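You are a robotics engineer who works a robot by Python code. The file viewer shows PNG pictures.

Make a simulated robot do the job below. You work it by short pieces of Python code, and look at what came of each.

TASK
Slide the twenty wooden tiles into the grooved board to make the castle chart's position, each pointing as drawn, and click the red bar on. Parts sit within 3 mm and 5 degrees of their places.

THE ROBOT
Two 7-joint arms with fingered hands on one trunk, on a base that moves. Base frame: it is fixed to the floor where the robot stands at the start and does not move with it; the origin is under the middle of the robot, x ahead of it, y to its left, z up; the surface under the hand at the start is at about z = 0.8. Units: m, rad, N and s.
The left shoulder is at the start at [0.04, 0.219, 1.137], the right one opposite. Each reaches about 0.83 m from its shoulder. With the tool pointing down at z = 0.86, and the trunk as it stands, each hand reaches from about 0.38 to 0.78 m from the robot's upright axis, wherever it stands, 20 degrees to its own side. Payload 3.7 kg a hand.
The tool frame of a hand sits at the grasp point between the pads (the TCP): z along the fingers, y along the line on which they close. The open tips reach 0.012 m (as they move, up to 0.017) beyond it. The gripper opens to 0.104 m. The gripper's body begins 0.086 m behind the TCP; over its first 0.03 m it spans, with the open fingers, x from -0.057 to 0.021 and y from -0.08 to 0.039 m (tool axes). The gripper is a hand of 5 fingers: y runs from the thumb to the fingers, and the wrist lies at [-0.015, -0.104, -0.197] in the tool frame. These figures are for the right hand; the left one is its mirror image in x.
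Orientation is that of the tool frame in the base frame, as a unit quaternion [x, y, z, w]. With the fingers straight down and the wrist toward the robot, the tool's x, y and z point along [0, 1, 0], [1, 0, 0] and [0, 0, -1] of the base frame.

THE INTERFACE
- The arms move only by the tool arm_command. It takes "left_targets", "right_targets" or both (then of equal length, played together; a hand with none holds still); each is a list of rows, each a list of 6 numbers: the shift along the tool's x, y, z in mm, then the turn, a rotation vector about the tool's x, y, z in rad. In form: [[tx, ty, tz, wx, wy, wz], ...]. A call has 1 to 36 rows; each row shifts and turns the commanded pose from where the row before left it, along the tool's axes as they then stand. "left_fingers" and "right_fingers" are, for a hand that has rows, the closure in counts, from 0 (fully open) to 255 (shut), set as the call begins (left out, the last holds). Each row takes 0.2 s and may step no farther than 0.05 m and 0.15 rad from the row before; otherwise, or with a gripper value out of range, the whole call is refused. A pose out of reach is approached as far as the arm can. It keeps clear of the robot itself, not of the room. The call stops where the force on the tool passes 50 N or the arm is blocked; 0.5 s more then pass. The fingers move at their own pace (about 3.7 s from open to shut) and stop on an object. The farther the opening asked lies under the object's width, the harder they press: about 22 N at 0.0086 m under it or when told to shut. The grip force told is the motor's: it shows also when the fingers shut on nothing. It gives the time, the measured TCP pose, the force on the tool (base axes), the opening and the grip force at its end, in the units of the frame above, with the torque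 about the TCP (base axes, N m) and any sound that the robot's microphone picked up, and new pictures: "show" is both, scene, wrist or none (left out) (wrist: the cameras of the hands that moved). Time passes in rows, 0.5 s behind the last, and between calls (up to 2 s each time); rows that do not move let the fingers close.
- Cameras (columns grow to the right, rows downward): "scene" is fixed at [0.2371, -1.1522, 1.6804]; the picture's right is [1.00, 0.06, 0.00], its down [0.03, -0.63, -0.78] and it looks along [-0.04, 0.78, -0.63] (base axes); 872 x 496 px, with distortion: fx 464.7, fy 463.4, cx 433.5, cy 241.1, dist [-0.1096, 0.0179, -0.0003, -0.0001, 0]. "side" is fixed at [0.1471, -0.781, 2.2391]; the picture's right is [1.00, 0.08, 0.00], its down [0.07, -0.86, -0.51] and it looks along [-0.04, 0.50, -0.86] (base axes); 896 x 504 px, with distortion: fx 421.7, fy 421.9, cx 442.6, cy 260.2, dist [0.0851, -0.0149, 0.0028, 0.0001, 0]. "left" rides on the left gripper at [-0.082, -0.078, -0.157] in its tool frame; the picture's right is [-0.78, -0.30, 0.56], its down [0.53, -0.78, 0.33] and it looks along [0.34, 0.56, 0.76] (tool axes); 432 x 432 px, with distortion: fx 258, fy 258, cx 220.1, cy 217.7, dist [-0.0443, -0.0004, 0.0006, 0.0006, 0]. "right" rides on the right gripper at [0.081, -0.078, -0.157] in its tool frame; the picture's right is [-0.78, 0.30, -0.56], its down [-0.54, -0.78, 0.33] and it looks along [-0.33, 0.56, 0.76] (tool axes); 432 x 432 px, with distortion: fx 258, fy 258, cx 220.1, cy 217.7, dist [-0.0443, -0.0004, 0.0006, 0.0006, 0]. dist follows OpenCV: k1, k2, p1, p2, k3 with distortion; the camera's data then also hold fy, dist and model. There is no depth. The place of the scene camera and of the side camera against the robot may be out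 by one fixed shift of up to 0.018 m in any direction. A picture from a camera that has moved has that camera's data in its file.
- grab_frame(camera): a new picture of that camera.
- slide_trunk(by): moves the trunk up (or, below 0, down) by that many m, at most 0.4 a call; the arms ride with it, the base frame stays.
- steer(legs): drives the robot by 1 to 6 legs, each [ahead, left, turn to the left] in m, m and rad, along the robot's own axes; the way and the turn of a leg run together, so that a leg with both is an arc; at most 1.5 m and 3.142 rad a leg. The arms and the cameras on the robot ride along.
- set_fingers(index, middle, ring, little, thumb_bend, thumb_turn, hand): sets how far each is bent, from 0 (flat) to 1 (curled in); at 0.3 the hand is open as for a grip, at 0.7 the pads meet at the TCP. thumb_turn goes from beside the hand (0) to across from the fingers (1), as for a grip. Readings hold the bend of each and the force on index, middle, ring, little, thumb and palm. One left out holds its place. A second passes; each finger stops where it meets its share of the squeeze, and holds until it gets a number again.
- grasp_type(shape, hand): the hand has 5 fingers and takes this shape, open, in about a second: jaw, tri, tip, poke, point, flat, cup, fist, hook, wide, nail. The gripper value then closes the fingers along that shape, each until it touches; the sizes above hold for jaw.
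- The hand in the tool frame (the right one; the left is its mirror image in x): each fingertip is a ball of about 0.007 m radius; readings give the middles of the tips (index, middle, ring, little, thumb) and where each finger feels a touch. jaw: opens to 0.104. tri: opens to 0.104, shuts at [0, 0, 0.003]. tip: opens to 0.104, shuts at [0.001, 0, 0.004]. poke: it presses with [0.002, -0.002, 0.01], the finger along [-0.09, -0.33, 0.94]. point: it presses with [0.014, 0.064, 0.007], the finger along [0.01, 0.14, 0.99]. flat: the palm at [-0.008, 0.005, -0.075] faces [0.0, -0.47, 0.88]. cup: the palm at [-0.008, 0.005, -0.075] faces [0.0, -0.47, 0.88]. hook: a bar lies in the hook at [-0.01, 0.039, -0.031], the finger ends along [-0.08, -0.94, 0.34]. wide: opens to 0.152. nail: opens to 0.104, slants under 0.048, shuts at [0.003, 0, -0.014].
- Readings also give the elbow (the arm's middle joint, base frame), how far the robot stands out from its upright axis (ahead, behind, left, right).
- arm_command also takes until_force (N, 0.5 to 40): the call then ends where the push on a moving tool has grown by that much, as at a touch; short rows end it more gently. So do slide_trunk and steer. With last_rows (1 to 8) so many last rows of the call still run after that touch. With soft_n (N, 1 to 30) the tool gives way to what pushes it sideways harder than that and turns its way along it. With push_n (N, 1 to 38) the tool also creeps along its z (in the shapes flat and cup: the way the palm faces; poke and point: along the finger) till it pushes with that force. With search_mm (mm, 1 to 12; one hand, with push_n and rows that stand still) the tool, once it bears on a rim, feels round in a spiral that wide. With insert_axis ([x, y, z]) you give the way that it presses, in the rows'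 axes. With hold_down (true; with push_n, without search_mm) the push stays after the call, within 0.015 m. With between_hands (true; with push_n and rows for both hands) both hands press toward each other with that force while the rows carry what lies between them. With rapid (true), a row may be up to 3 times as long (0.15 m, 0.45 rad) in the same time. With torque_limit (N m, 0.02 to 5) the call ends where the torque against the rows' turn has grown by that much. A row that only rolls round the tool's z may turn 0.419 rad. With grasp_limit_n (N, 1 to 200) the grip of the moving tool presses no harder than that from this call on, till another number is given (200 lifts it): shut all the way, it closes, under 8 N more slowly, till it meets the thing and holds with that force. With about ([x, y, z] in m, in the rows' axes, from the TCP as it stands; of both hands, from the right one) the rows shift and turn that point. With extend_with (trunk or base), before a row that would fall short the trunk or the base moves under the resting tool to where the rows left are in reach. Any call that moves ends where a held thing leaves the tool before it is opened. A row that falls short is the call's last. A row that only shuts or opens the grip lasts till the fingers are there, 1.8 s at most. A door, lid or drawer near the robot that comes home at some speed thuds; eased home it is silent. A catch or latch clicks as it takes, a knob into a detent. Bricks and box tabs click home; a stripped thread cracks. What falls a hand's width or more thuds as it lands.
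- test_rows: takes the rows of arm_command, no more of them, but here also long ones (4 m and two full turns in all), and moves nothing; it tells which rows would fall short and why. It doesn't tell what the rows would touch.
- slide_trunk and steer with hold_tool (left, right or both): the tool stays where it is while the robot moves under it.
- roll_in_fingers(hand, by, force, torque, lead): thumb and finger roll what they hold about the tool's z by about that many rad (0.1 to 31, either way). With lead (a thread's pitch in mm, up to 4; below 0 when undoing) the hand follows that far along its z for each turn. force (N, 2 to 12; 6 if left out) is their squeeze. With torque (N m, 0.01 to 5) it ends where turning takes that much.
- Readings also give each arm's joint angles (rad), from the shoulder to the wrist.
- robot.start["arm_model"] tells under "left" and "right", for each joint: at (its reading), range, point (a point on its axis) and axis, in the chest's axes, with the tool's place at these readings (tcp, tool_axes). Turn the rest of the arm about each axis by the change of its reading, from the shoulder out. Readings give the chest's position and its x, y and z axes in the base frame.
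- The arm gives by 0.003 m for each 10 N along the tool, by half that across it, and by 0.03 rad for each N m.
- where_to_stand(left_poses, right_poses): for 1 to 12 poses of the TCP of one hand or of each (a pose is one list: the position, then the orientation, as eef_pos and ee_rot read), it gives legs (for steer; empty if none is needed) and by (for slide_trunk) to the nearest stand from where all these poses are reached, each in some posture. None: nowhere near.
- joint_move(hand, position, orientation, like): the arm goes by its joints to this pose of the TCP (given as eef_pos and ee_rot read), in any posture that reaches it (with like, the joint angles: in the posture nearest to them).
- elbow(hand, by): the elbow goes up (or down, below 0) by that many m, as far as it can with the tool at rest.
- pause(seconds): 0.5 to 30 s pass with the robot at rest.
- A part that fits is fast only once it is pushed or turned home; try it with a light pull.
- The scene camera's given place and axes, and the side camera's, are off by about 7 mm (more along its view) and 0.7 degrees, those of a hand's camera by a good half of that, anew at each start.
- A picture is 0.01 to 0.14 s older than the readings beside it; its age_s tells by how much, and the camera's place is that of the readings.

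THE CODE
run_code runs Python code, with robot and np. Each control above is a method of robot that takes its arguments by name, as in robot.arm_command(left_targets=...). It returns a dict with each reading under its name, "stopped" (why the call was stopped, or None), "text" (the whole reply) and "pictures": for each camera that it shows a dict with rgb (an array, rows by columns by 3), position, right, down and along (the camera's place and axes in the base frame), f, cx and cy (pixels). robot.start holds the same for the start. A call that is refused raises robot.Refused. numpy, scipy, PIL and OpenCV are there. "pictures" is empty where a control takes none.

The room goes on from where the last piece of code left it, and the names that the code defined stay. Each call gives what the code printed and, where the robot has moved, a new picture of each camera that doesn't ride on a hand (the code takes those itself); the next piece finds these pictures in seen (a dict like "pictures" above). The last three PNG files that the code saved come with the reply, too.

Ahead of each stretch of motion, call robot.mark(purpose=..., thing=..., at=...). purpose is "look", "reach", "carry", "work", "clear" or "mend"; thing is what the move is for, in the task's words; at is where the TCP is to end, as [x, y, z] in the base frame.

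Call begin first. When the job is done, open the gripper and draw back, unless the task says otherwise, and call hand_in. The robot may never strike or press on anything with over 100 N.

Request:
begin()

```text
The code runs in /workdir/runs/start0.
time_s: 0.0
left_eef_pos: [0.4248, -0.0291, 1.0458]
left_ee_rot: [0.707, 0.707, 0.0, 0.0]
left_contact_force: [0.3, 0.7, -0.3]
left_wrist_torque: [-0.01, 0.01, -0.01]
left_width: 0.1037
left_grasp_force: 0.2
left_shape: jaw
left_bend: [0.3, 0.3, 0.3, 0.3, 0.3, 0.97]
left_finger forces: [0.1, 0.0, 0.1, 0.0, 0.0, 0.0]
left_fingertips: [[-0.006, 0.0582, 0.0032], [0.0102, 0.0587, 0.0043], [0.028, 0.0601, -0.0008], [0.043, 0.0564, -0.0187], [0.0002, -0.059, 0.0022]]
left_joint angles: [1.724, 0.237, -1.358, 1.939, 1.145, -1.81, 1.599]
left_elbow: [0.3515, 0.2739, 1.1894]
right_eef_pos: [0.3644, -0.3326, 1.0713]
right_ee_rot: [0.707, 0.707, 0.001, -0.001]
right_contact_force: [0.3, 0.4, 0.5]
right_wrist_torque: [-0.01, 0.01, -0.03]
right_width: 0.1038
right_grasp_force: 0.1
right_shape: jaw
right_bend: [0.3, 0.3, 0.3, 0.3, 0.3, 0.97]
right_finger forces: [0.1, 0.0, 0.0, 0.0, 0.0, 0.1]
right_fingertips: [[0.0051, 0.0574, 0.0029], [-0.0108, 0.0592, 0.0038], [-0.0287, 0.0591, 0.0003], [-0.0431, 0.0577, -0.0195], [-0.0011, -0.0592, 0.0013]]
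right_joint angles: [0.021, 1.646, 0.496, 2.307, -1.614, 1.435, -2.361]
right_elbow: [0.0587, -0.5348, 1.1677]
trunk travel left (down, up): [-0.374, 0.098]
robot x, y, heading: [-0.0002, -0.0017, -0.003]
stands out: [0.502, 0.36, 0.333, 0.606]
chest position: [0.0015, -0.0023, 1.1369]
chest axes: [[1.0, 0.0, -0.0012], [0.0, 1.0, 0.0018], [0.0012, -0.0018, 1.0]]
at 0 s; pictures: scene, side
```

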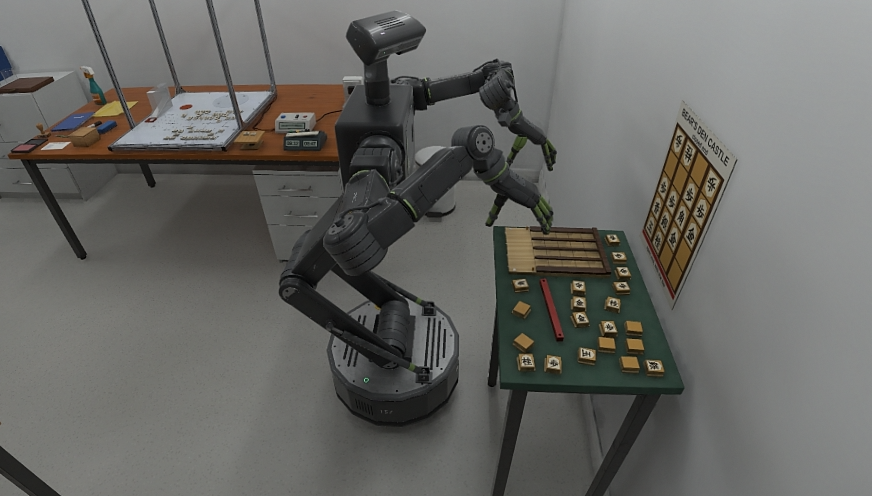

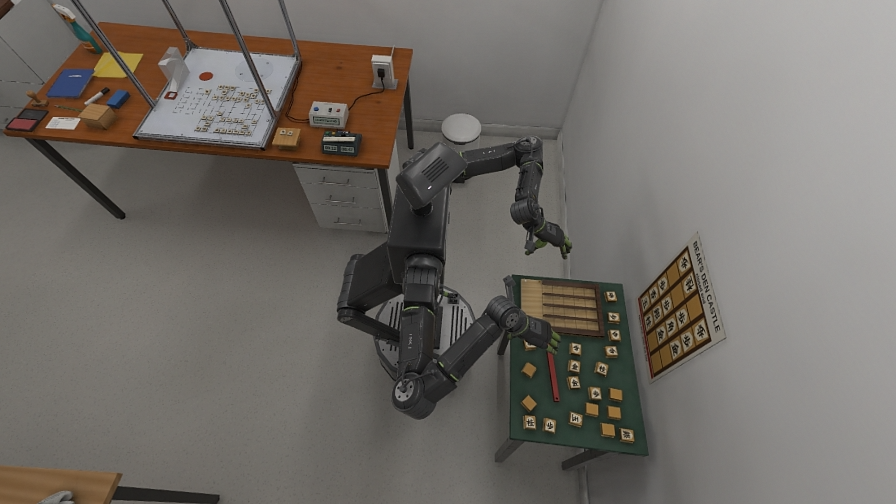

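```python
import numpy as np, cv2
from PIL import Image
print(robot.start.keys())
print(robot.start.get('text'))
P={}
for c in ['scene','side','left','right']:
    r=robot.grab_frame(camera=c)
    P[c]=r['pictures'][c]
    print(c,{k:v for k,v in P[c].items() if k!='rgb'})
def crop(p,x0,y0,x1,y1,s,name):
    im=Image.fromarray(p['rgb'] if isinstance(p,dict) else p).crop((x0,y0,x1,y1)).resize((int((x1-x0)*s),int((y1-y0)*s)),Image.LANCZOS)
    im.save(name)
crop(P['left'],0,0,432,432,2,'l.png')
crop(P['right'],0,0,432,432,2,'r.png')
crop(P['scene'],480,90,750,410,4,'s.png')
print(robot.start['arm_model'])
```

```text
dict_keys(['stopped', 'text', 'time_s', 'left_eef_pos', 'left_ee_rot', 'left_contact_force', 'left_wrist_torque', 'left_width', 'left_grasp_force', 'left_shape', 'left_bend', 'left_finger forces', 'left_fingertips', 'left_joint angles', 'left_elbow', 'right_eef_pos', 'right_ee_rot', 'right_contact_force', 'right_wrist_torque', 'right_width', 'right_grasp_force', 'right_shape', 'right_bend', 'right_finger forces', 'right_fingertips', 'right_joint angles', 'right_elbow', 'trunk travel left (down, up)', 'robot x, y, heading', 'stands out', 'chest position', 'chest axes', 'pictures', 'arm_model'])
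time_s: 0.0
left_eef_pos: [0.4248, -0.0291, 1.0458]
left_ee_rot: [0.707, 0.707, 0.0, 0.0]
left_contact_force: [0.3, 0.7, -0.3]
left_wrist_torque: [-0.01, 0.01, -0.01]
left_width: 0.1037
left_grasp_force: 0.2
left_shape: jaw
left_bend: [0.3, 0.3, 0.3, 0.3, 0.3, 0.97]
left_finger forces: [0.1, 0.0, 0.1, 0.0, 0.0, 0.0]
left_fingertips: [[-0.006, 0.0582, 0.0032], [0.0102, 0.0587, 0.0043], [0.028, 0.0601, -0.0008], [0.043, 0.0564, -0.0187], [0.0002, -0.059, 0.0022]]
left_joint angles: [1.724, 0.237, -1.358, 1.939, 1.145, -1.81, 1.599]
left_elbow: [0.3515, 0.2739, 1.1894]
right_eef_pos: [0.3644, -0.3326, 1.0713]
right_ee_rot: [0.707, 0.707, 0.001, -0.001]
right_contact_force: [0.3, 0.4, 0.5]
right_wrist_torque: [-0.01, 0.01, -0.03]
right_width: 0.1038
right_grasp_force: 0.1
right_shape: jaw
right_bend: [0.3, 0.3, 0.3, 0.3, 0.3, 0.97]
right_finger forces: [0.1, 0.0, 0.0, 0.0, 0.0, 0.1]
right_fingertips: [[0.0051, 0.0574, 0.0029], [-0.0108, 0.0592, 0.0038], [-0.0287, 0.0591, 0.0003], [-0.0431, 0.0577, -0.0195], [-0.0011, -0.0592, 0.0013]]
right_joint angles: [0.021, 1.646, 0.496, 2.307, -1.614, 1.435, -2.361]
right_elbow: [0.0587, -0.5348, 1.1677]
trunk travel left (down, up): [-0.374, 0.098]
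robot x, y, heading: [-0.0002, -0.0017, -0.003]
stands out: [0.502, 0.36, 0.333, 0.606]
chest position: [0.0015, -0.0023, 1.1369]
chest axes: [[1.0, 0.0, -0.0012], [0.0, 1.0, 0.0018], [0.0012, -0.0018, 1.0]]
scene {'position': array([ 0.2371, -1.1522,  1.6804]), 'right': array([0.9985, 0.055 , 0.    ]), 'down': array([ 0.0346, -0.6277, -0.7777]), 'along': array([-0.0428,  0.7765, -0.6287]), 'f': 464.7, 'cx': 433.5, 'cy': 241.1, 'fy': 463.4, 'dist': array([-1.096e-01,  1.790e-02, -3.000e-04, -1.000e-04,  0.000e+00]), 'model': 'radial', 'age_s': 0.042}
side {'position': array([ 0.1471, -0.781 ,  2.2391]), 'right': array([0.997 , 0.0773, 0.    ]), 'down': array([ 0.0667, -0.8599, -0.5061]), 'along': array([-0.0391,  0.5046, -0.8625]), 'f': 421.7, 'cx': 442.6, 'cy': 260.2, 'fy': 421.9, 'dist': array([ 0.0851, -0.0149,  0.0028,  0.0001,  0.    ]), 'model': 'radial', 'age_s': 0.028}
left {'position': array([ 0.3474, -0.1116,  1.2035]), 'right': array([-0.2956, -0.776 , -0.5572]), 'down': array([-0.777 ,  0.5347, -0.3323]), 'along': array([ 0.5557,  0.3347, -0.761 ]), 'f': 258.0, 'cx': 220.1, 'cy': 217.7, 'fy': 258.0, 'dist': array([-0.0443, -0.0004,  0.0006,  0.0006,  0.    ]), 'model': 'radial', 'age_s': 0.028}
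right {'position': array([ 0.2852, -0.252 ,  1.2283]), 'right': array([ 0.2939, -0.778 ,  0.5553]), 'down': array([-0.778 , -0.5323, -0.334 ]), 'along': array([ 0.5553, -0.3338, -0.7617]), 'f': 258.0, 'cx': 220.1, 'cy': 217.7, 'fy': 258.0, 'dist': array([-0.0443, -0.0004,  0.0006,  0.0006,  0.    ]), 'model': 'radial', 'age_s': 0.041}
{'left': {'at': [1.72404, 0.23649, -1.35804, 1.93854, 1.14494, -1.81043, 1.59925], 'range': [[-1.15192, 2.96706], [-0.40143, 2.56563], [-2.56563, 2.56563], [0.03491, 2.51327], [-2.86234, 2.86234], [-2.00713, 2.00713], [-3.00197, 3.00197]], 'point': [[0.0386, 0.1527, 0.0004], [0.0386, 0.2212, 0.0002], [0.13, 0.2435, 0.0144], [0.3472, 0.2766, 0.0525], [0.3511, 0.1832, 0.0735], [0.3183, -0.01, 0.1084], [0.3515, -0.0101, 0.0646]], 'axis': [[0.0, -1.0, 0.0018], [-0.1539, 0.0018, 0.9881], [-0.9606, -0.2346, -0.1492], [0.1994, -0.207, -0.9578], [0.1645, 0.9706, -0.1755], [-0.7974, 0.0261, -0.6028], [-0.603, 0.002, 0.7977]], 'slides': [False, False, False, False, False, False, False], 'tcp': [0.4231, -0.0255, -0.0886], 'tool_axes': [[-0.0007, 1.0, -0.003], [1.0, 0.0007, 0.0015], [0.0015, -0.003, -1.0]]}, 'right': {'at': [0.02077, 1.64515, 0.49655, 2.30733, -1.6146, 1.43484, -2.36143], 'range': [[-1.15192, 2.96706], [-0.40143, 2.56563], [-2.56563, 2.56563], [0.03491, 2.51327], [-2.86234, 2.86234], [-2.00713, 2.00713], [-3.00197, 3.00197]], 'point': [[0.0386, -0.1486, 0.0009], [0.0386, -0.2171, 0.001], [0.0385, -0.312, 0.0083], [0.0555, -0.5326, 0.0351], [0.1275, -0.4816, 0.0724], [0.2558, -0.3429, 0.1351], [0.289, -0.3431, 0.0912]], 'axis': [[0.0, -1.0, 0.0018], [-0.9998, 0.0, -0.0221], [-0.0016, -0.9971, 0.0761], [-0.4956, 0.0669, 0.866], [0.6445, 0.6967, 0.315], [-0.56, 0.7106, -0.4259], [0.6031, -0.0027, -0.7976]], 'slides': [False, False, False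, False, False, False, False], 'tcp': [0.3606, -0.3285, -0.062], 'tool_axes': [[0.0015, 1.0, -0.0023], [1.0, -0.0015, 0.0017], [0.0017, -0.0023, -1.0]]}}
at 0 s; pictures: l.png, r.png, s.png
```

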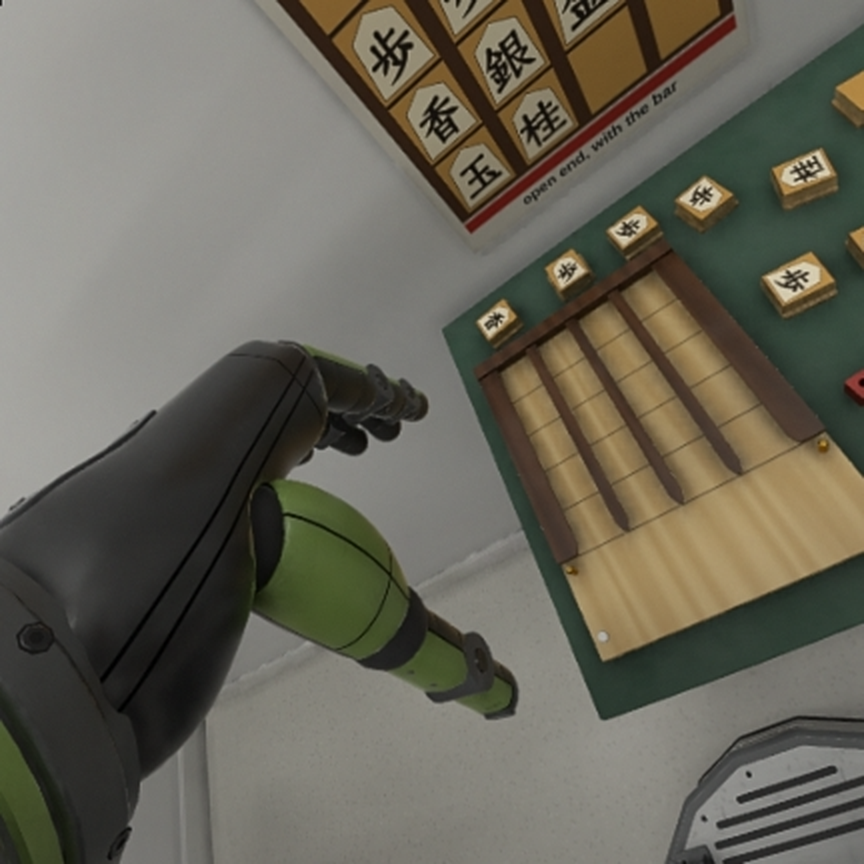

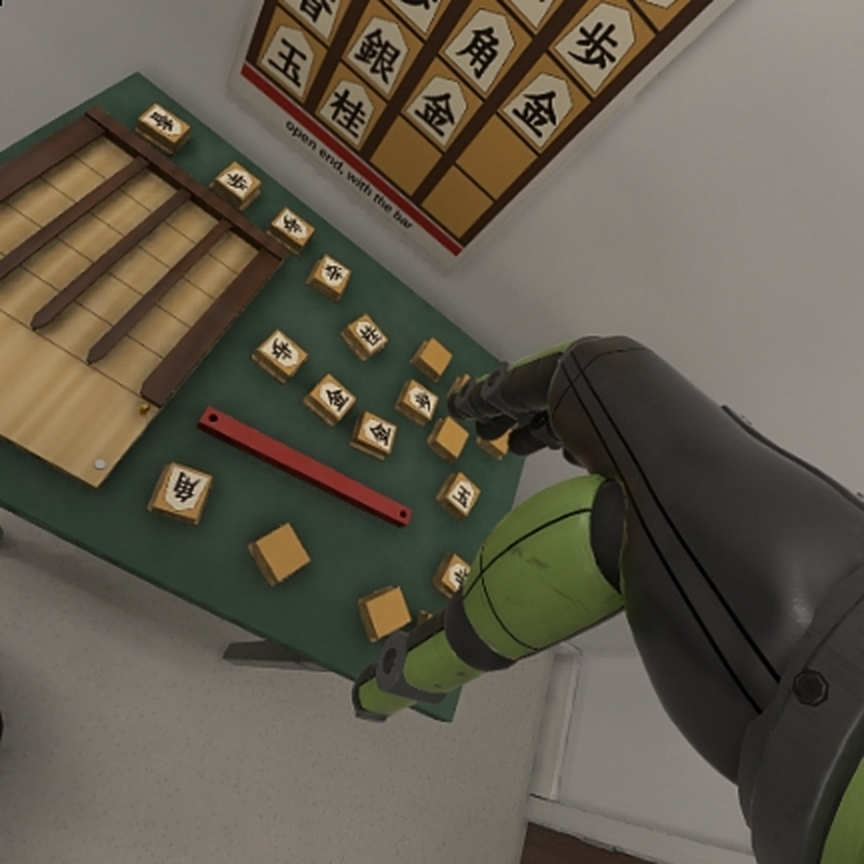

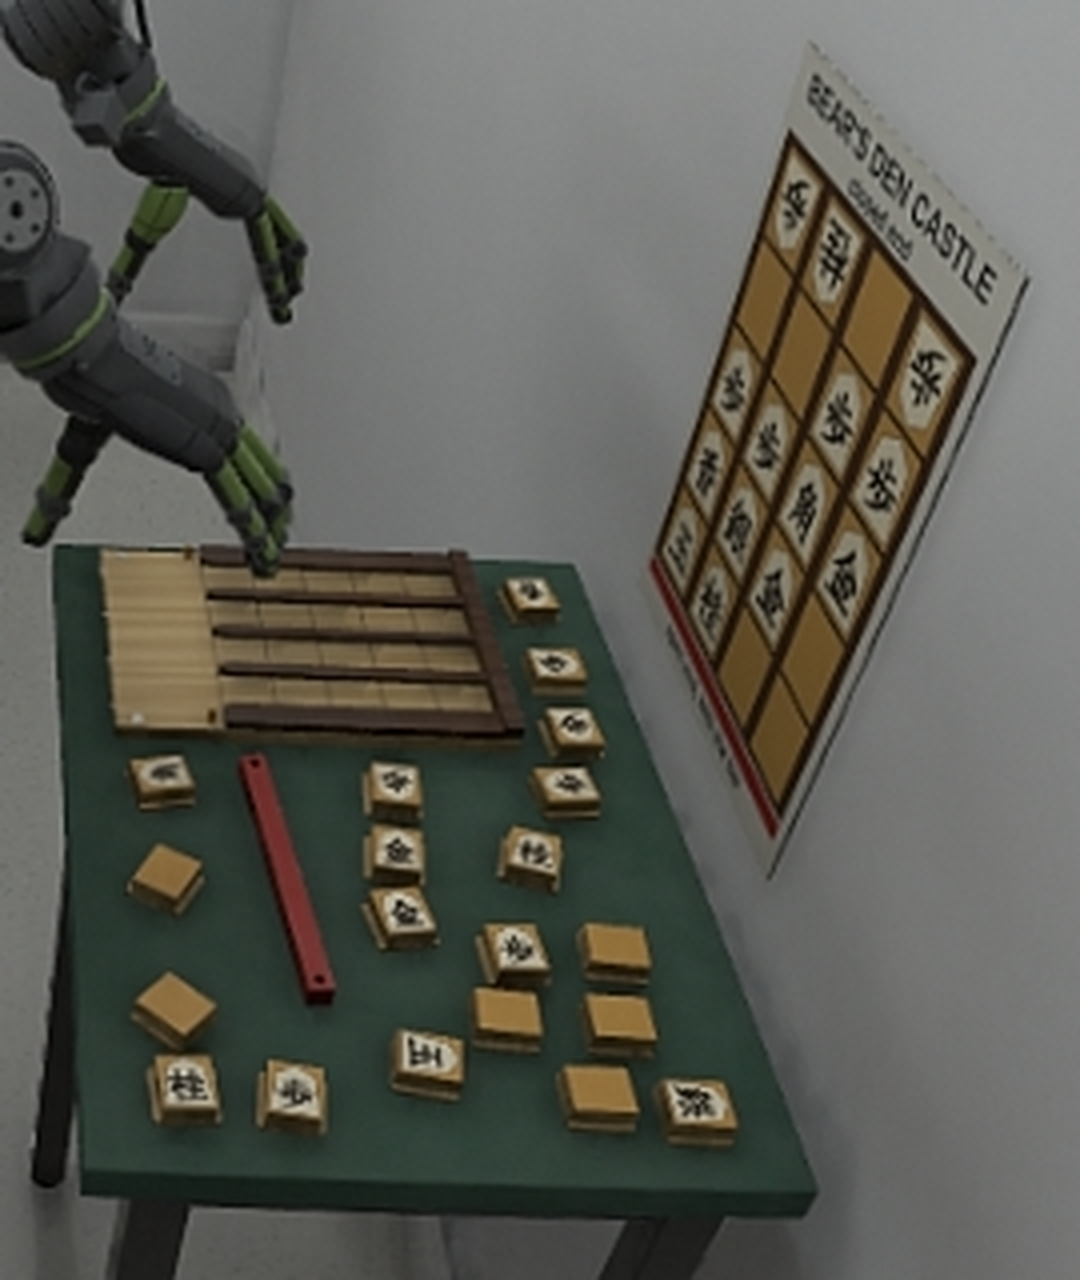

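```python
def avg(cam,n=8):
    acc=None
    for i in range(n):
        p=robot.grab_frame(camera=cam)['pictures'][cam]
        acc=p['rgb'].astype(np.float32) if acc is None else acc+p['rgb']
    p=dict(p); p['rgb']=np.clip(acc/n+0.5,0,255).astype(np.uint8); return p
def camR(p): return np.array([p['right'],p['down'],p['along']])
def proj(p,X):
    X=np.asarray(X,float); sh=X.shape[:-1]
    c=(X.reshape(-1,3)-p['position'])@camR(p).T
    x=c[:,0]/c[:,2]; y=c[:,1]/c[:,2]
    k1,k2,p1,p2,k3=p['dist']; r2=x*x+y*y
    d=1+k1*r2+k2*r2*r2+k3*r2**3
    xd=x*d+2*p1*x*y+p2*(r2+2*x*x); yd=y*d+p1*(r2+2*y*y)+2*p2*x*y
    u=p['f']*xd+p['cx']; v=p['fy']*yd+p['cy']
    bad=(c[:,2]<=0)|(r2>3)
    u[bad]=-1000; v[bad]=-1000
    return np.stack([u,v],-1).reshape(sh+(2,))
def ray(p,uv):
    K=np.array([[p['f'],0,p['cx']],[0,p['fy'],p['cy']],[0,0,1]])
    q=cv2.undistortPointsIter(np.array(uv,float).reshape(-1,1,2),K,np.array(p['dist']),None,None,(3,50,1e-9)).reshape(-1,2)
    d=np.c_[q,np.ones(len(q))]@camR(p)
    return d/np.linalg.norm(d,axis=1,keepdims=True)
def onz(p,uv,z):
    d=ray(p,uv); t=(z-p['position'][2])/d[:,2]
    return p['position']+d*t[:,None]
def tri(obs):
    A=np.zeros((3,3)); b=np.zeros(3)
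    for p,uv in obs:
        d=ray(p,uv)[0]; M=np.eye(3)-np.outer(d,d); A+=M; b+=M@p['position']
    X=np.linalg.solve(A,b)
    return X,[np.round(proj(p,X)-np.array(uv),2) for p,uv in obs]
def ortho(p,x0,x1,y0,y1,z,res=0.0005,grid=None):
    # image: up = +x, left = +y
    xs=np.arange(x1,x0,-res); ys=np.arange(y1,y0,-res)
    X,Y=np.meshgrid(xs,ys,indexing='ij')
    uv=proj(p,np.stack([X,Y,np.full_like(X,z)],-1)).astype(np.float32)
    im=cv2.remap(p['rgb'],uv[...,0],uv[...,1],cv2.INTER_CUBIC)
    if grid:
        im=im.copy()
        for gx in np.arange(np.ceil(x0/grid)*grid,x1,grid):
            r=int(round((x1-gx)/res)); cv2.line(im,(0,r),(12,r),(0,255,255),1); cv2.putText(im,'%.2f'%gx,(14,r+4),0,0.4,(0,255,255),1)
            for gy in np.arange(np.ceil(y0/grid)*grid,y1,grid):
                c=int(round((y1-gy)/res)); cv2.circle(im,(c,r),1,(0,255,255),-1)
        for gy in np.arange(np.ceil(y0/grid)*grid,y1,grid):
            c=int(round((y1-gy)/res)); cv2.line(im,(c,0),(c,12),(0,255,255),1); cv2.putText(im,'%.2f'%gy,(c-18,24),0,0.4,(0,255,255),1)
    return im
def save(im,n): Image.fromarray(im).save(n)
P0={c:avg(c,8) for c in ['scene','side','left','right']}
# chart rectification
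def rect(p,pts,W=480,H=600,pad=60):
    dst=np.float32([[pad,pad],[pad+W,pad],[pad+W,pad+H],[pad,pad+H]])
    M=cv2.getPerspectiveTransform(np.float32(pts),dst)
    return cv2.warpPerspective(p['rgb'],M,(W+2*pad,H+2*pad),flags=cv2.INTER_CUBIC)
s=lambda u,v:(480+u/4-0.375,90+v/4-0.375)
a=rect(P0['scene'],[s(790,130),s(976,360),s(775,838),s(651,565)])
b=rect(P0['side'],[(687.5,245),(711,337),(651.5,377),(639,294)])
save(np.hstack([a,b]),'chart.png')
save(ortho(P0['scene'],0.3,0.85,-0.7,0.1,0.82,0.0007,0.05),'o1.png')
save(ortho(P0['right'],0.3,0.85,-0.7,0.1,0.82,0.0007,0.05),'o2.png')
```

```text
at 0 s; pictures: chart.png, o1.png, o2.png
```

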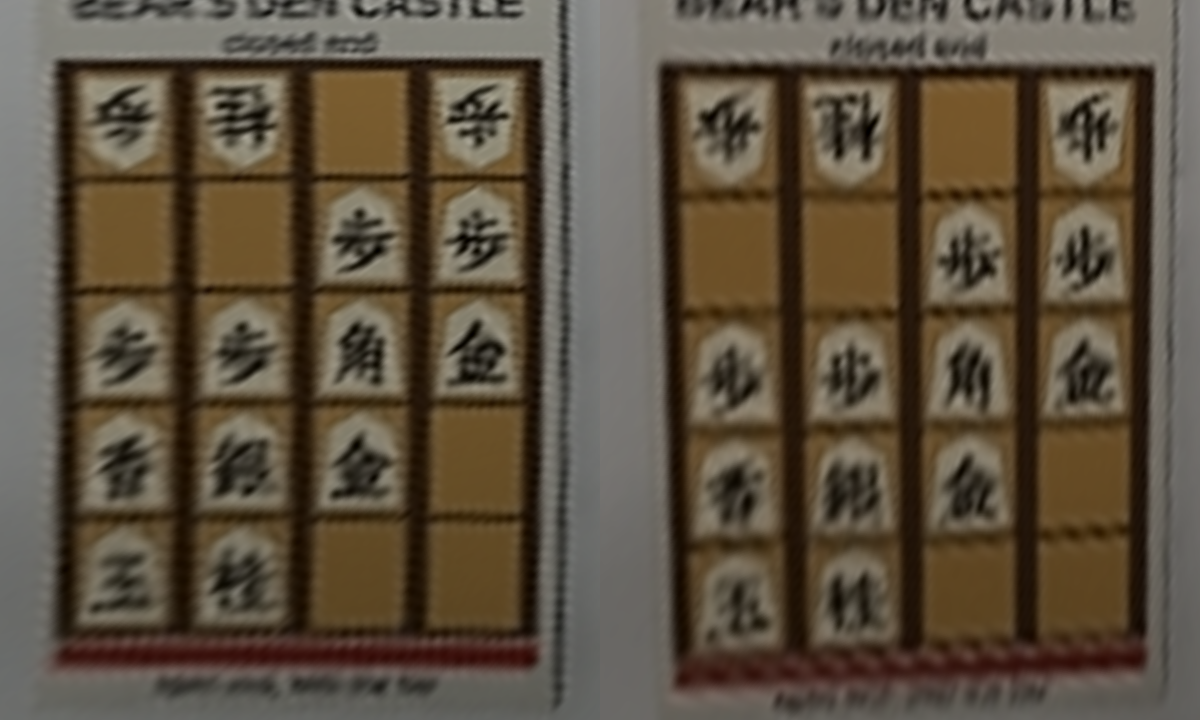

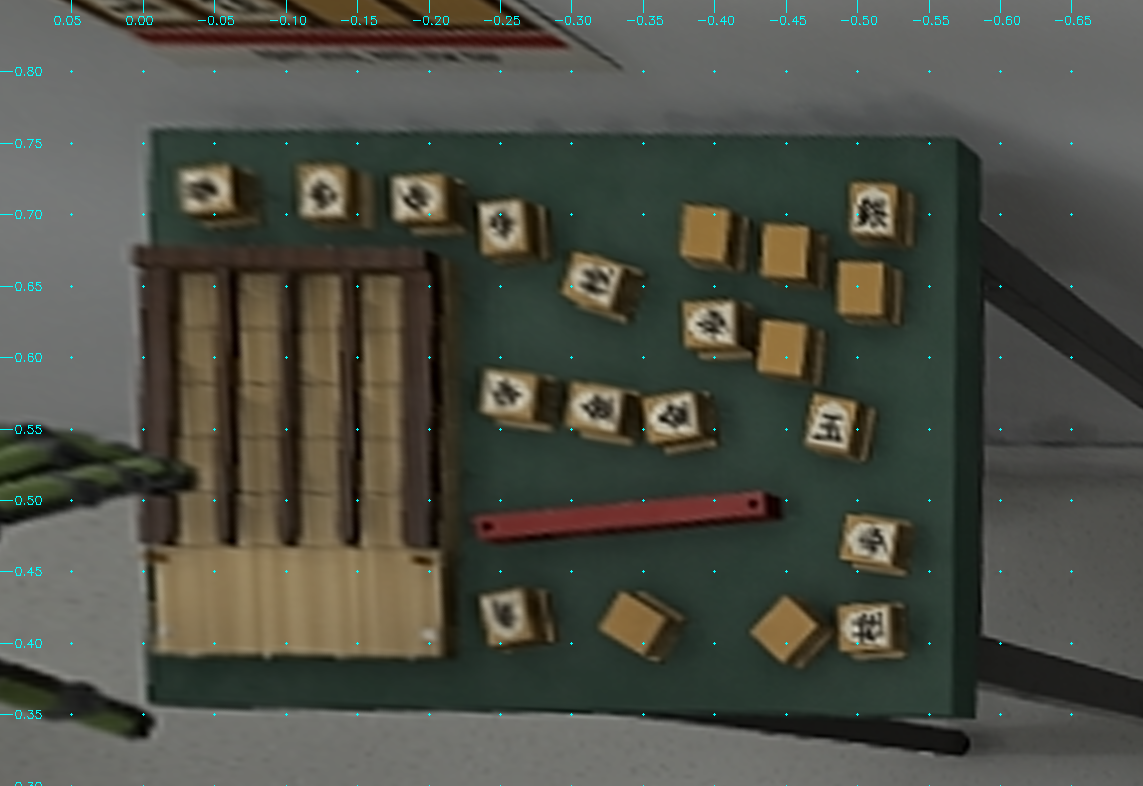

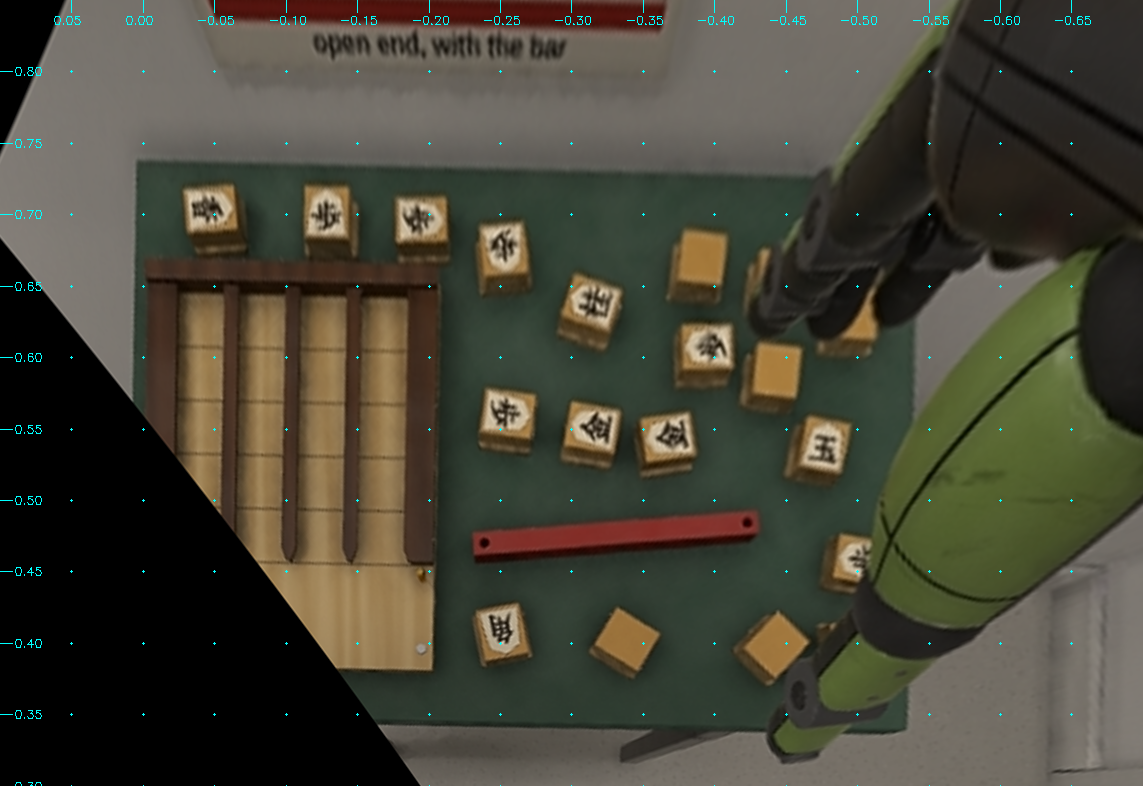

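```python
crop(P0['left'],230,110,432,340,5,'l.png')
crop(P0['right'],50,140,230,330,6,'r.png')
crop(P0['scene'],505,270,675,385,7,'s.png')
```

```text
at 0 s; pictures: l.png, r.png, s.png
```

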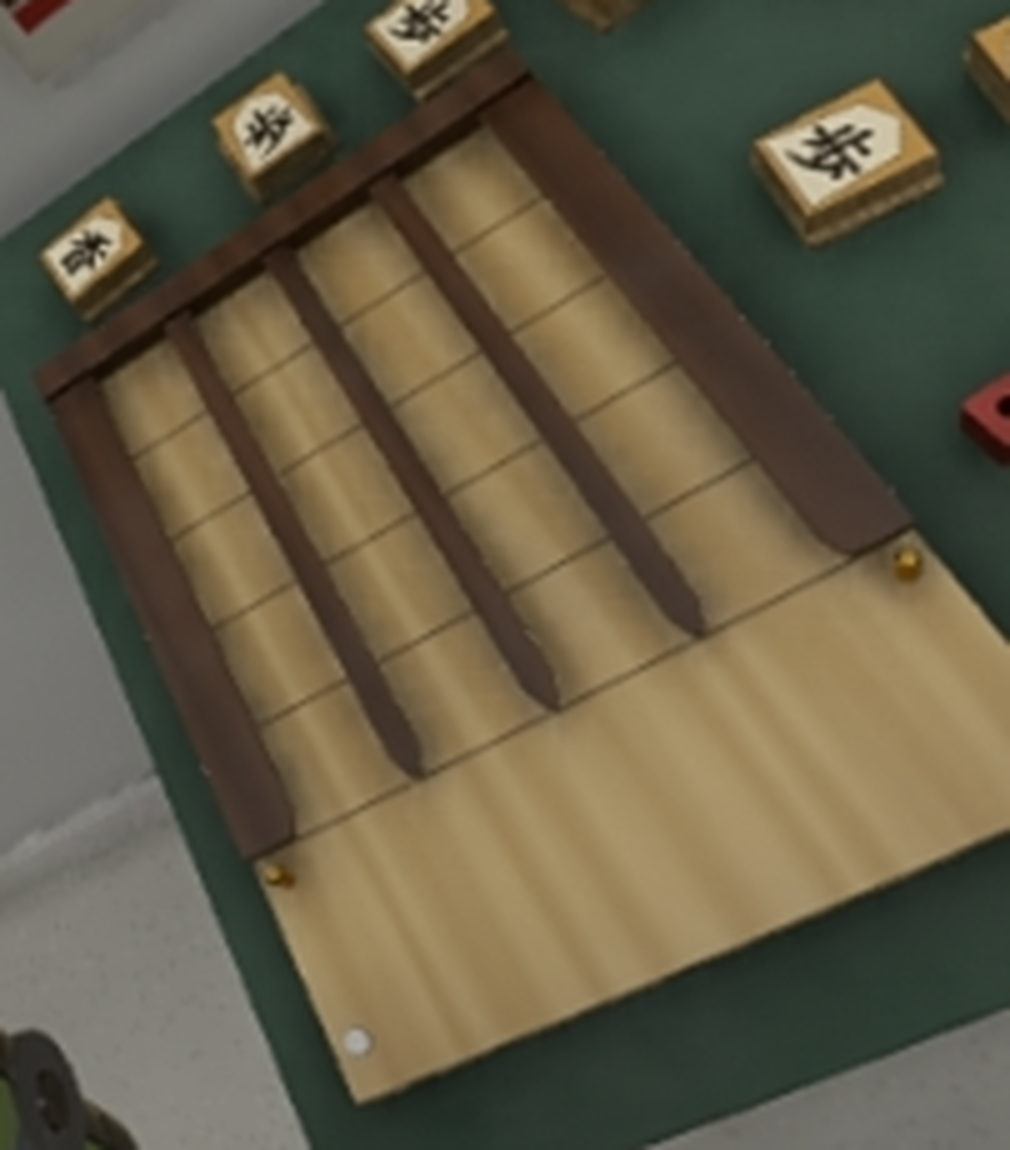

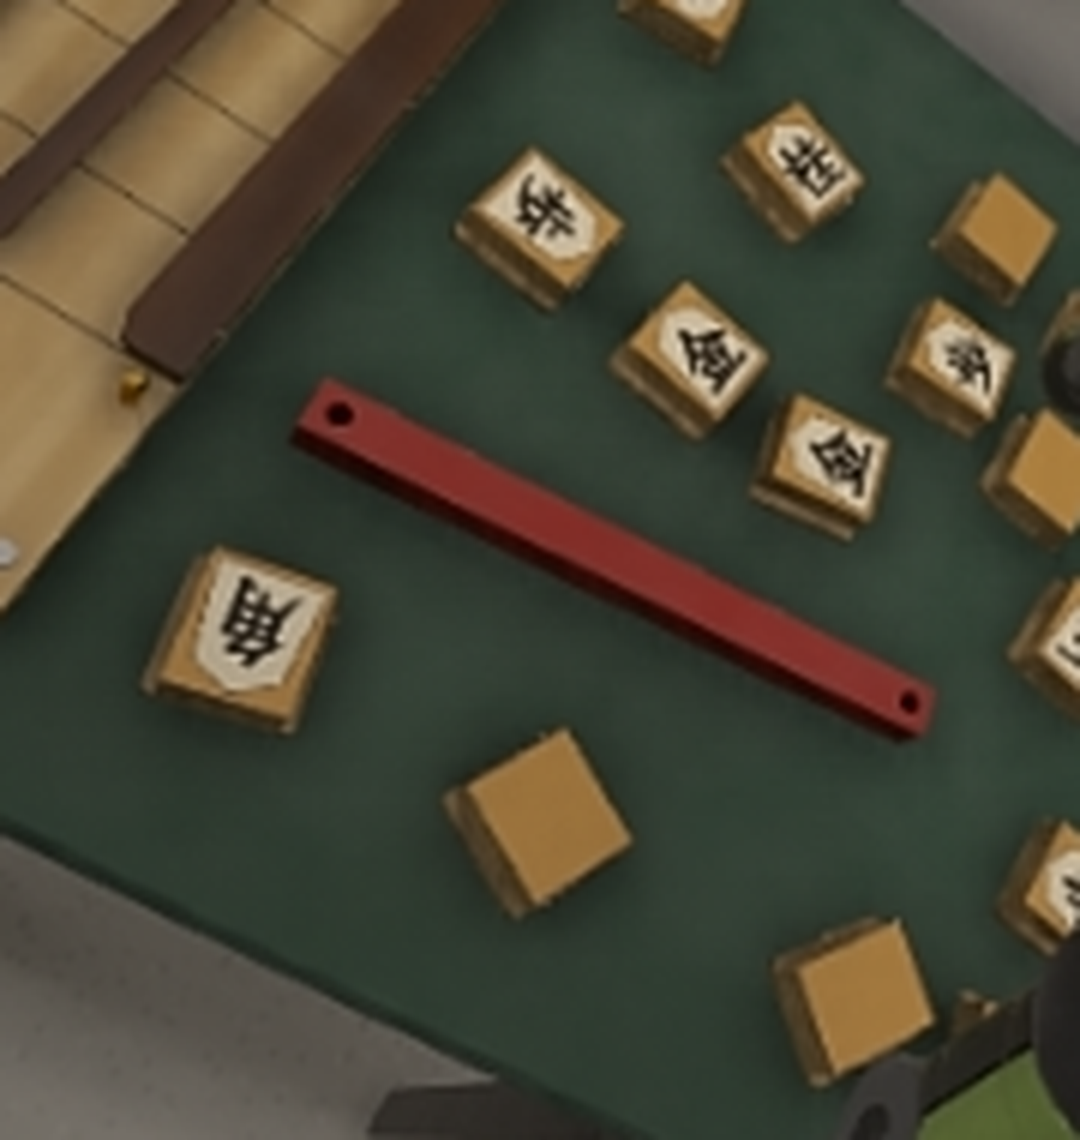

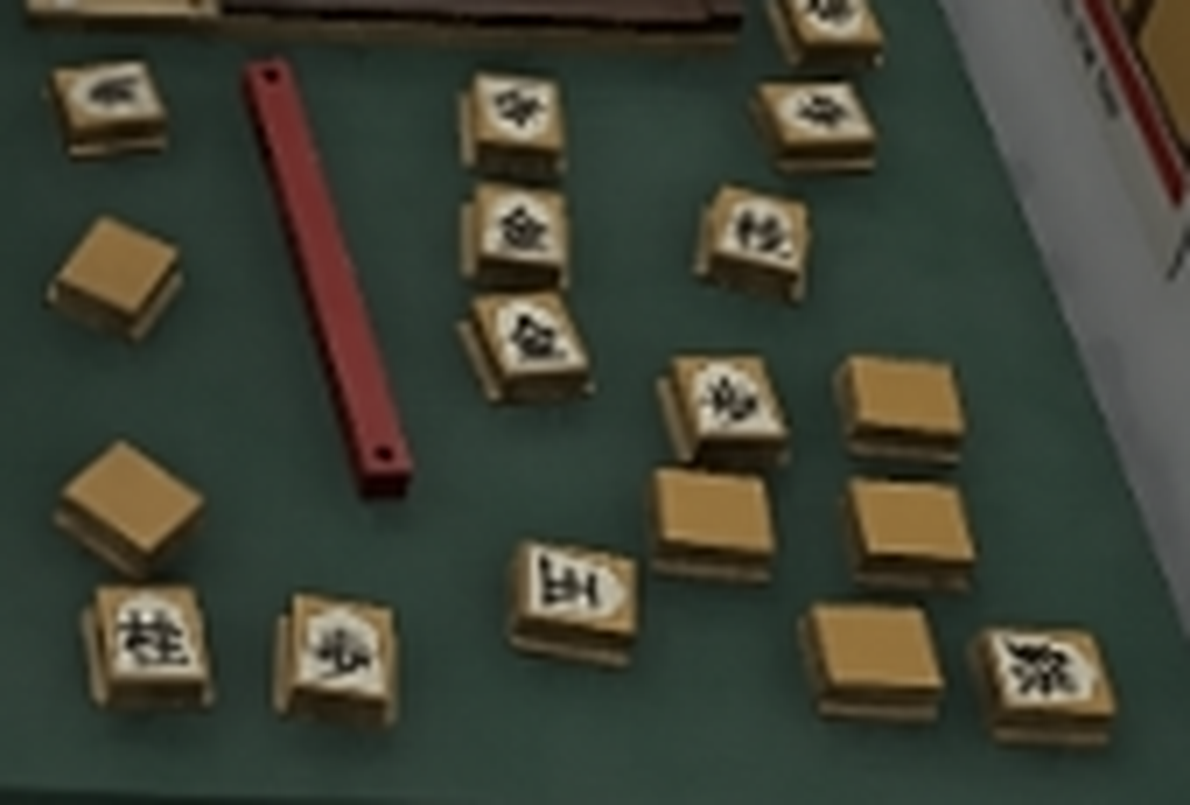

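```python
import time,os
print(os.cpu_count())
from scipy.spatial.transform import Rotation as Rot
from scipy.optimize import least_squares
L=lambda u,v:(230+(u+.5)/5-.5,110+(v+.5)/5-.5)
Rr=lambda u,v:(50+(u+.5)/6-.5,140+(v+.5)/6-.5)
S=lambda u,v:(505+(u+.5)/7-.5,270+(v+.5)/7-.5)
l,r_,s_=P0['left'],P0['right'],P0['scene']
print('pawn6 far-left top',tri([(l,L(750,137)),(r_,Rr(531,145))]))
print('pawn6 far-right top',tri([(l,L(879,78)),(r_,Rr(626,226))]))
print('rail corner',tri([(l,L(914,521)),(r_,Rr(181,373))]))
print('pawn6 far-left top',tri([(l,L(750,137)),(r_,Rr(531,145)),(s_,S(561,77))]))
def Ryaw(yaw):
    return Rot.from_euler('z',yaw,degrees=True).as_matrix()@np.array([[0,1,0],[1,0,0],[0,0,-1.]])
def quat(R): return list(Rot.from_matrix(R).as_quat())
AM=robot.start['arm_model']
def fk(hand,q,full=False):
    m=AM[hand]; R=np.eye(3); t=np.zeros(3); pts=[]
    for i in range(7):
        a=np.array(m['axis'][i]); a/=np.linalg.norm(a); p=np.array(m['point'][i])
        pts.append(R@p+t)
        Ri=cv2.Rodrigues(a*(q[i]-m['at'][i]))[0]
        t=R@(p-Ri@p)+t; R=R@Ri
    T=R@np.array(m['tcp'])+t; A=R@np.array(m['tool_axes']).T
    return (T,A,np.array(pts)) if full else (T,A)
for h in ['left','right']:
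    p=np.array(AM[h]['point']); print(h,np.linalg.norm(np.diff(p,axis=0),axis=1), np.linalg.norm(p[3]-p[1]),np.linalg.norm(p[5]-p[3]))
pts={'lance':(0.705,-0.047),'p2':(0.703,-0.128),'p3':(0.70,-0.195),'p4':(0.68,-0.252),'n5':(0.645,-0.315),'p6':(0.565,-0.256),'g8':(0.548,-0.37),'silver':(0.69,-0.51),'n13':(0.405,-0.505),'bishop':(0.41,-0.253),'ap1':(0.43,-0.04),'ap4':(0.43,-0.168)}
for n,(x,y) in pts.items():
    for h in ['right','left']:
        out=''
        for yaw in range(-180,180,30):
            w=robot.where_to_stand(**{h+'_poses':[[x,y,0.815]+quat(Ryaw(yaw))]})
            if yaw==-180 and n=='lance' and h=='right': print({k:v for k,v in w.items()})
            out+=' %d:%s'%(yaw,'ok' if (w.get('legs')==[] and abs(w.get('by') or 0)<1e-6) else ('T%.2f'%w['by'] if w.get('legs')==[] else '-'))
        print(n,h,out)
```

```text
2
pawn6 far-left top (array([ 0.58781716, -0.2389905 ,  0.80949103]), [array([0.28, 0.72]), array([ 0.45, -0.41])])
pawn6 far-right top (array([ 0.58263399, -0.27642971,  0.80756669]), [array([0.06, 0.08]), array([ 0.03, -0.04])])
rail corner (array([ 0.46133247, -0.2003917 ,  0.81055904]), [array([-0.01, -0.11]), array([-0.11,  0.07])])
pawn6 far-left top (array([ 0.58858404, -0.23765197,  0.81528037]), [array([-1.18, -1.2 ]), array([ 0.99, -2.64]), array([-2.57,  1.48])])
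left [0.06850029 0.09514668 0.22298668 0.09581112 0.19904796 0.0549608 ] 0.31786539604052527 0.293427299343466
right [0.06850007 0.09518041 0.22287126 0.09579295 0.19907252 0.0550408 ] 0.3177871457438139 0.2934385455252939
{'stopped': None, 'text': 'legs: [[0.3, 0.3, 0.0]]\nby: -0.1', 'legs': [[0.3, 0.3, 0.0]], 'by': -0.1, 'pictures': {}}
lance right  -180:- -150:- -120:- -90:- -60:- -30:- 0:- 30:- 60:- 90:- 120:- 150:-
lance left  -180:- -150:- -120:- -90:- -60:- -30:- 0:- 30:- 60:- 90:- 120:- 150:-
p2 right  -180:- -150:- -120:- -90:- -60:- -30:- 0:- 30:- 60:- 90:- 120:- 150:-
p2 left  -180:- -150:- -120:- -90:- -60:- -30:- 0:- 30:- 60:- 90:- 120:- 150:-
p3 right  -180:- -150:- -120:- -90:- -60:- -30:- 0:- 30:- 60:- 90:- 120:- 150:-
p3 left  -180:- -150:- -120:- -90:- -60:- -30:- 0:- 30:- 60:- 90:- 120:- 150:-
p4 right  -180:- -150:- -120:- -90:- -60:- -30:- 0:- 30:- 60:- 90:- 120:- 150:-
p4 left  -180:- -150:- -120:- -90:- -60:- -30:- 0:- 30:- 60:- 90:- 120:- 150:-
n5 right  -180:- -150:- -120:- -90:- -60:- -30:- 0:- 30:- 60:- 90:- 120:- 150:-
n5 left  -180:- -150:- -120:- -90:- -60:- -30:- 0:- 30:- 60:- 90:- 120:- 150:-
p6 right  -180:- -150:- -120:- -90:- -60:ok -30:ok 0:ok 30:ok 60:- 90:- 120:- 150:-
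p6 left  -180:- -150:- -120:- -90:- -60:- -30:- 0:- 30:- 60:- 90:- 120:- 150:-
g8 right  -180:- -150:- -120:- -90:- -60:ok -30:ok 0:ok 30:ok 60:- 90:- 120:- 150:-
g8 left  -180:- -150:- -120:- -90:- -60:- -30:- 0:- 30:- 60:- 90:- 120:- 150:-
silver right  -180:- -150:- -120:- -90:- -60:- -30:- 0:- 30:- 60:- 90:- 120:- 150:-
silver left  -180:- -150:- -120:- -90:- -60:- -30:- 0:- 30:- 60:- 90:- 120:- 150:-
n13 right  -180:- -150:- -120:ok -90:ok -60:ok -30:ok 0:ok 30:ok 60:- 90:- 120:- 150:-
n13 left  -180:- -150:- -120:- -90:- -60:- -30:- 0:- 30:- 60:- 90:- 120:- 150:-
bishop right  -180:ok -150:ok -120:ok -90:T-0.10 -60:ok -30:ok 0:ok 30:ok 60:ok 90:ok 120:ok 150:ok
bishop left  -180:- -150:- -120:- -90:- -60:- -30:- 0:- 30:- 60:- 90:- 120:- 150:-
ap1 right  -180:- -150:- -120:- -90:- -60:- -30:ok 0:ok 30:ok 60:ok 90:ok 120:ok 150:-
ap1 left  -180:- -150:- -120:T-0.10 -90:ok -60:ok -30:ok 0:ok 30:ok 60:ok 90:- 120:- 150:-
ap4 right  -180:- -150:T-0.10 -120:ok -90:ok -60:ok -30:ok 0:ok 30:ok 60:ok 90:ok 120:ok 150:T-0.10
ap4 left  -180:- -150:- -120:- -90:- -60:ok -30:ok 0:ok 30:- 60:- 90:- 120:- 150:-
at 0 s; pictures: scene, side
```

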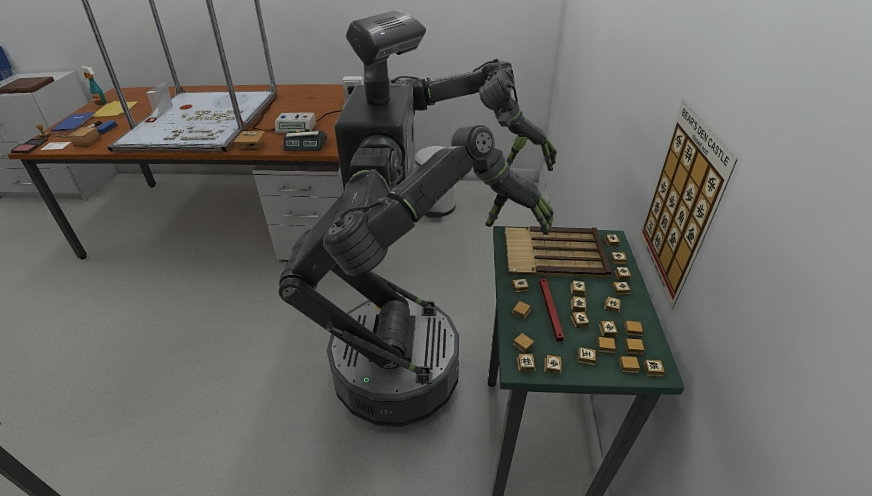

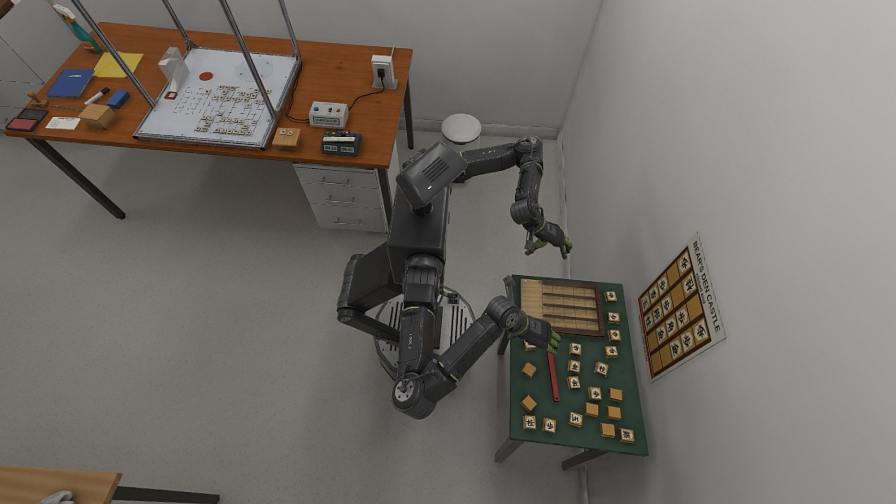

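```python
save(ortho(P0['right'],0.33,0.78,-0.58,0.02,0.81,0.0005,0.05),'o2.png')
im=cv2.resize(P0['scene']['rgb'][230:496,300:700],None,fx=3,fy=3,interpolation=cv2.INTER_CUBIC)
th=np.linspace(0,2*np.pi,90)
def drawpts(im,p,X,off,s,col):
    for u,v in proj(p,X): cv2.circle(im,(int((u-off[0]+.5)*s),int((v-off[1]+.5)*s)),1,col,-1)
for r0,z,col in [(0.25,0.03,(255,0,0)),(0.25,0.25,(0,255,0))]:
    drawpts(im,P0['scene'],np.c_[r0*np.cos(th),r0*np.sin(th),0*th+z],(300,230),3,col)
save(im,'s.png')
im=cv2.resize(P0['side']['rgb'][230:490,320:680],None,fx=3,fy=3,interpolation=cv2.INTER_CUBIC)
for r0,z,col in [(0.25,0.03,(255,0,0)),(0.25,0.25,(0,255,0))]:
    drawpts(im,P0['side'],np.c_[r0*np.cos(th),r0*np.sin(th),0*th+z],(320,230),3,col)
save(im,'l.png')
print(onz(P0['scene'],[(491,386)],0))
```

```text
[[ 4.16290284e-01 -2.95918744e-02  2.22044605e-16]]
at 0 s; pictures: o2.png, s.png, l.png
```

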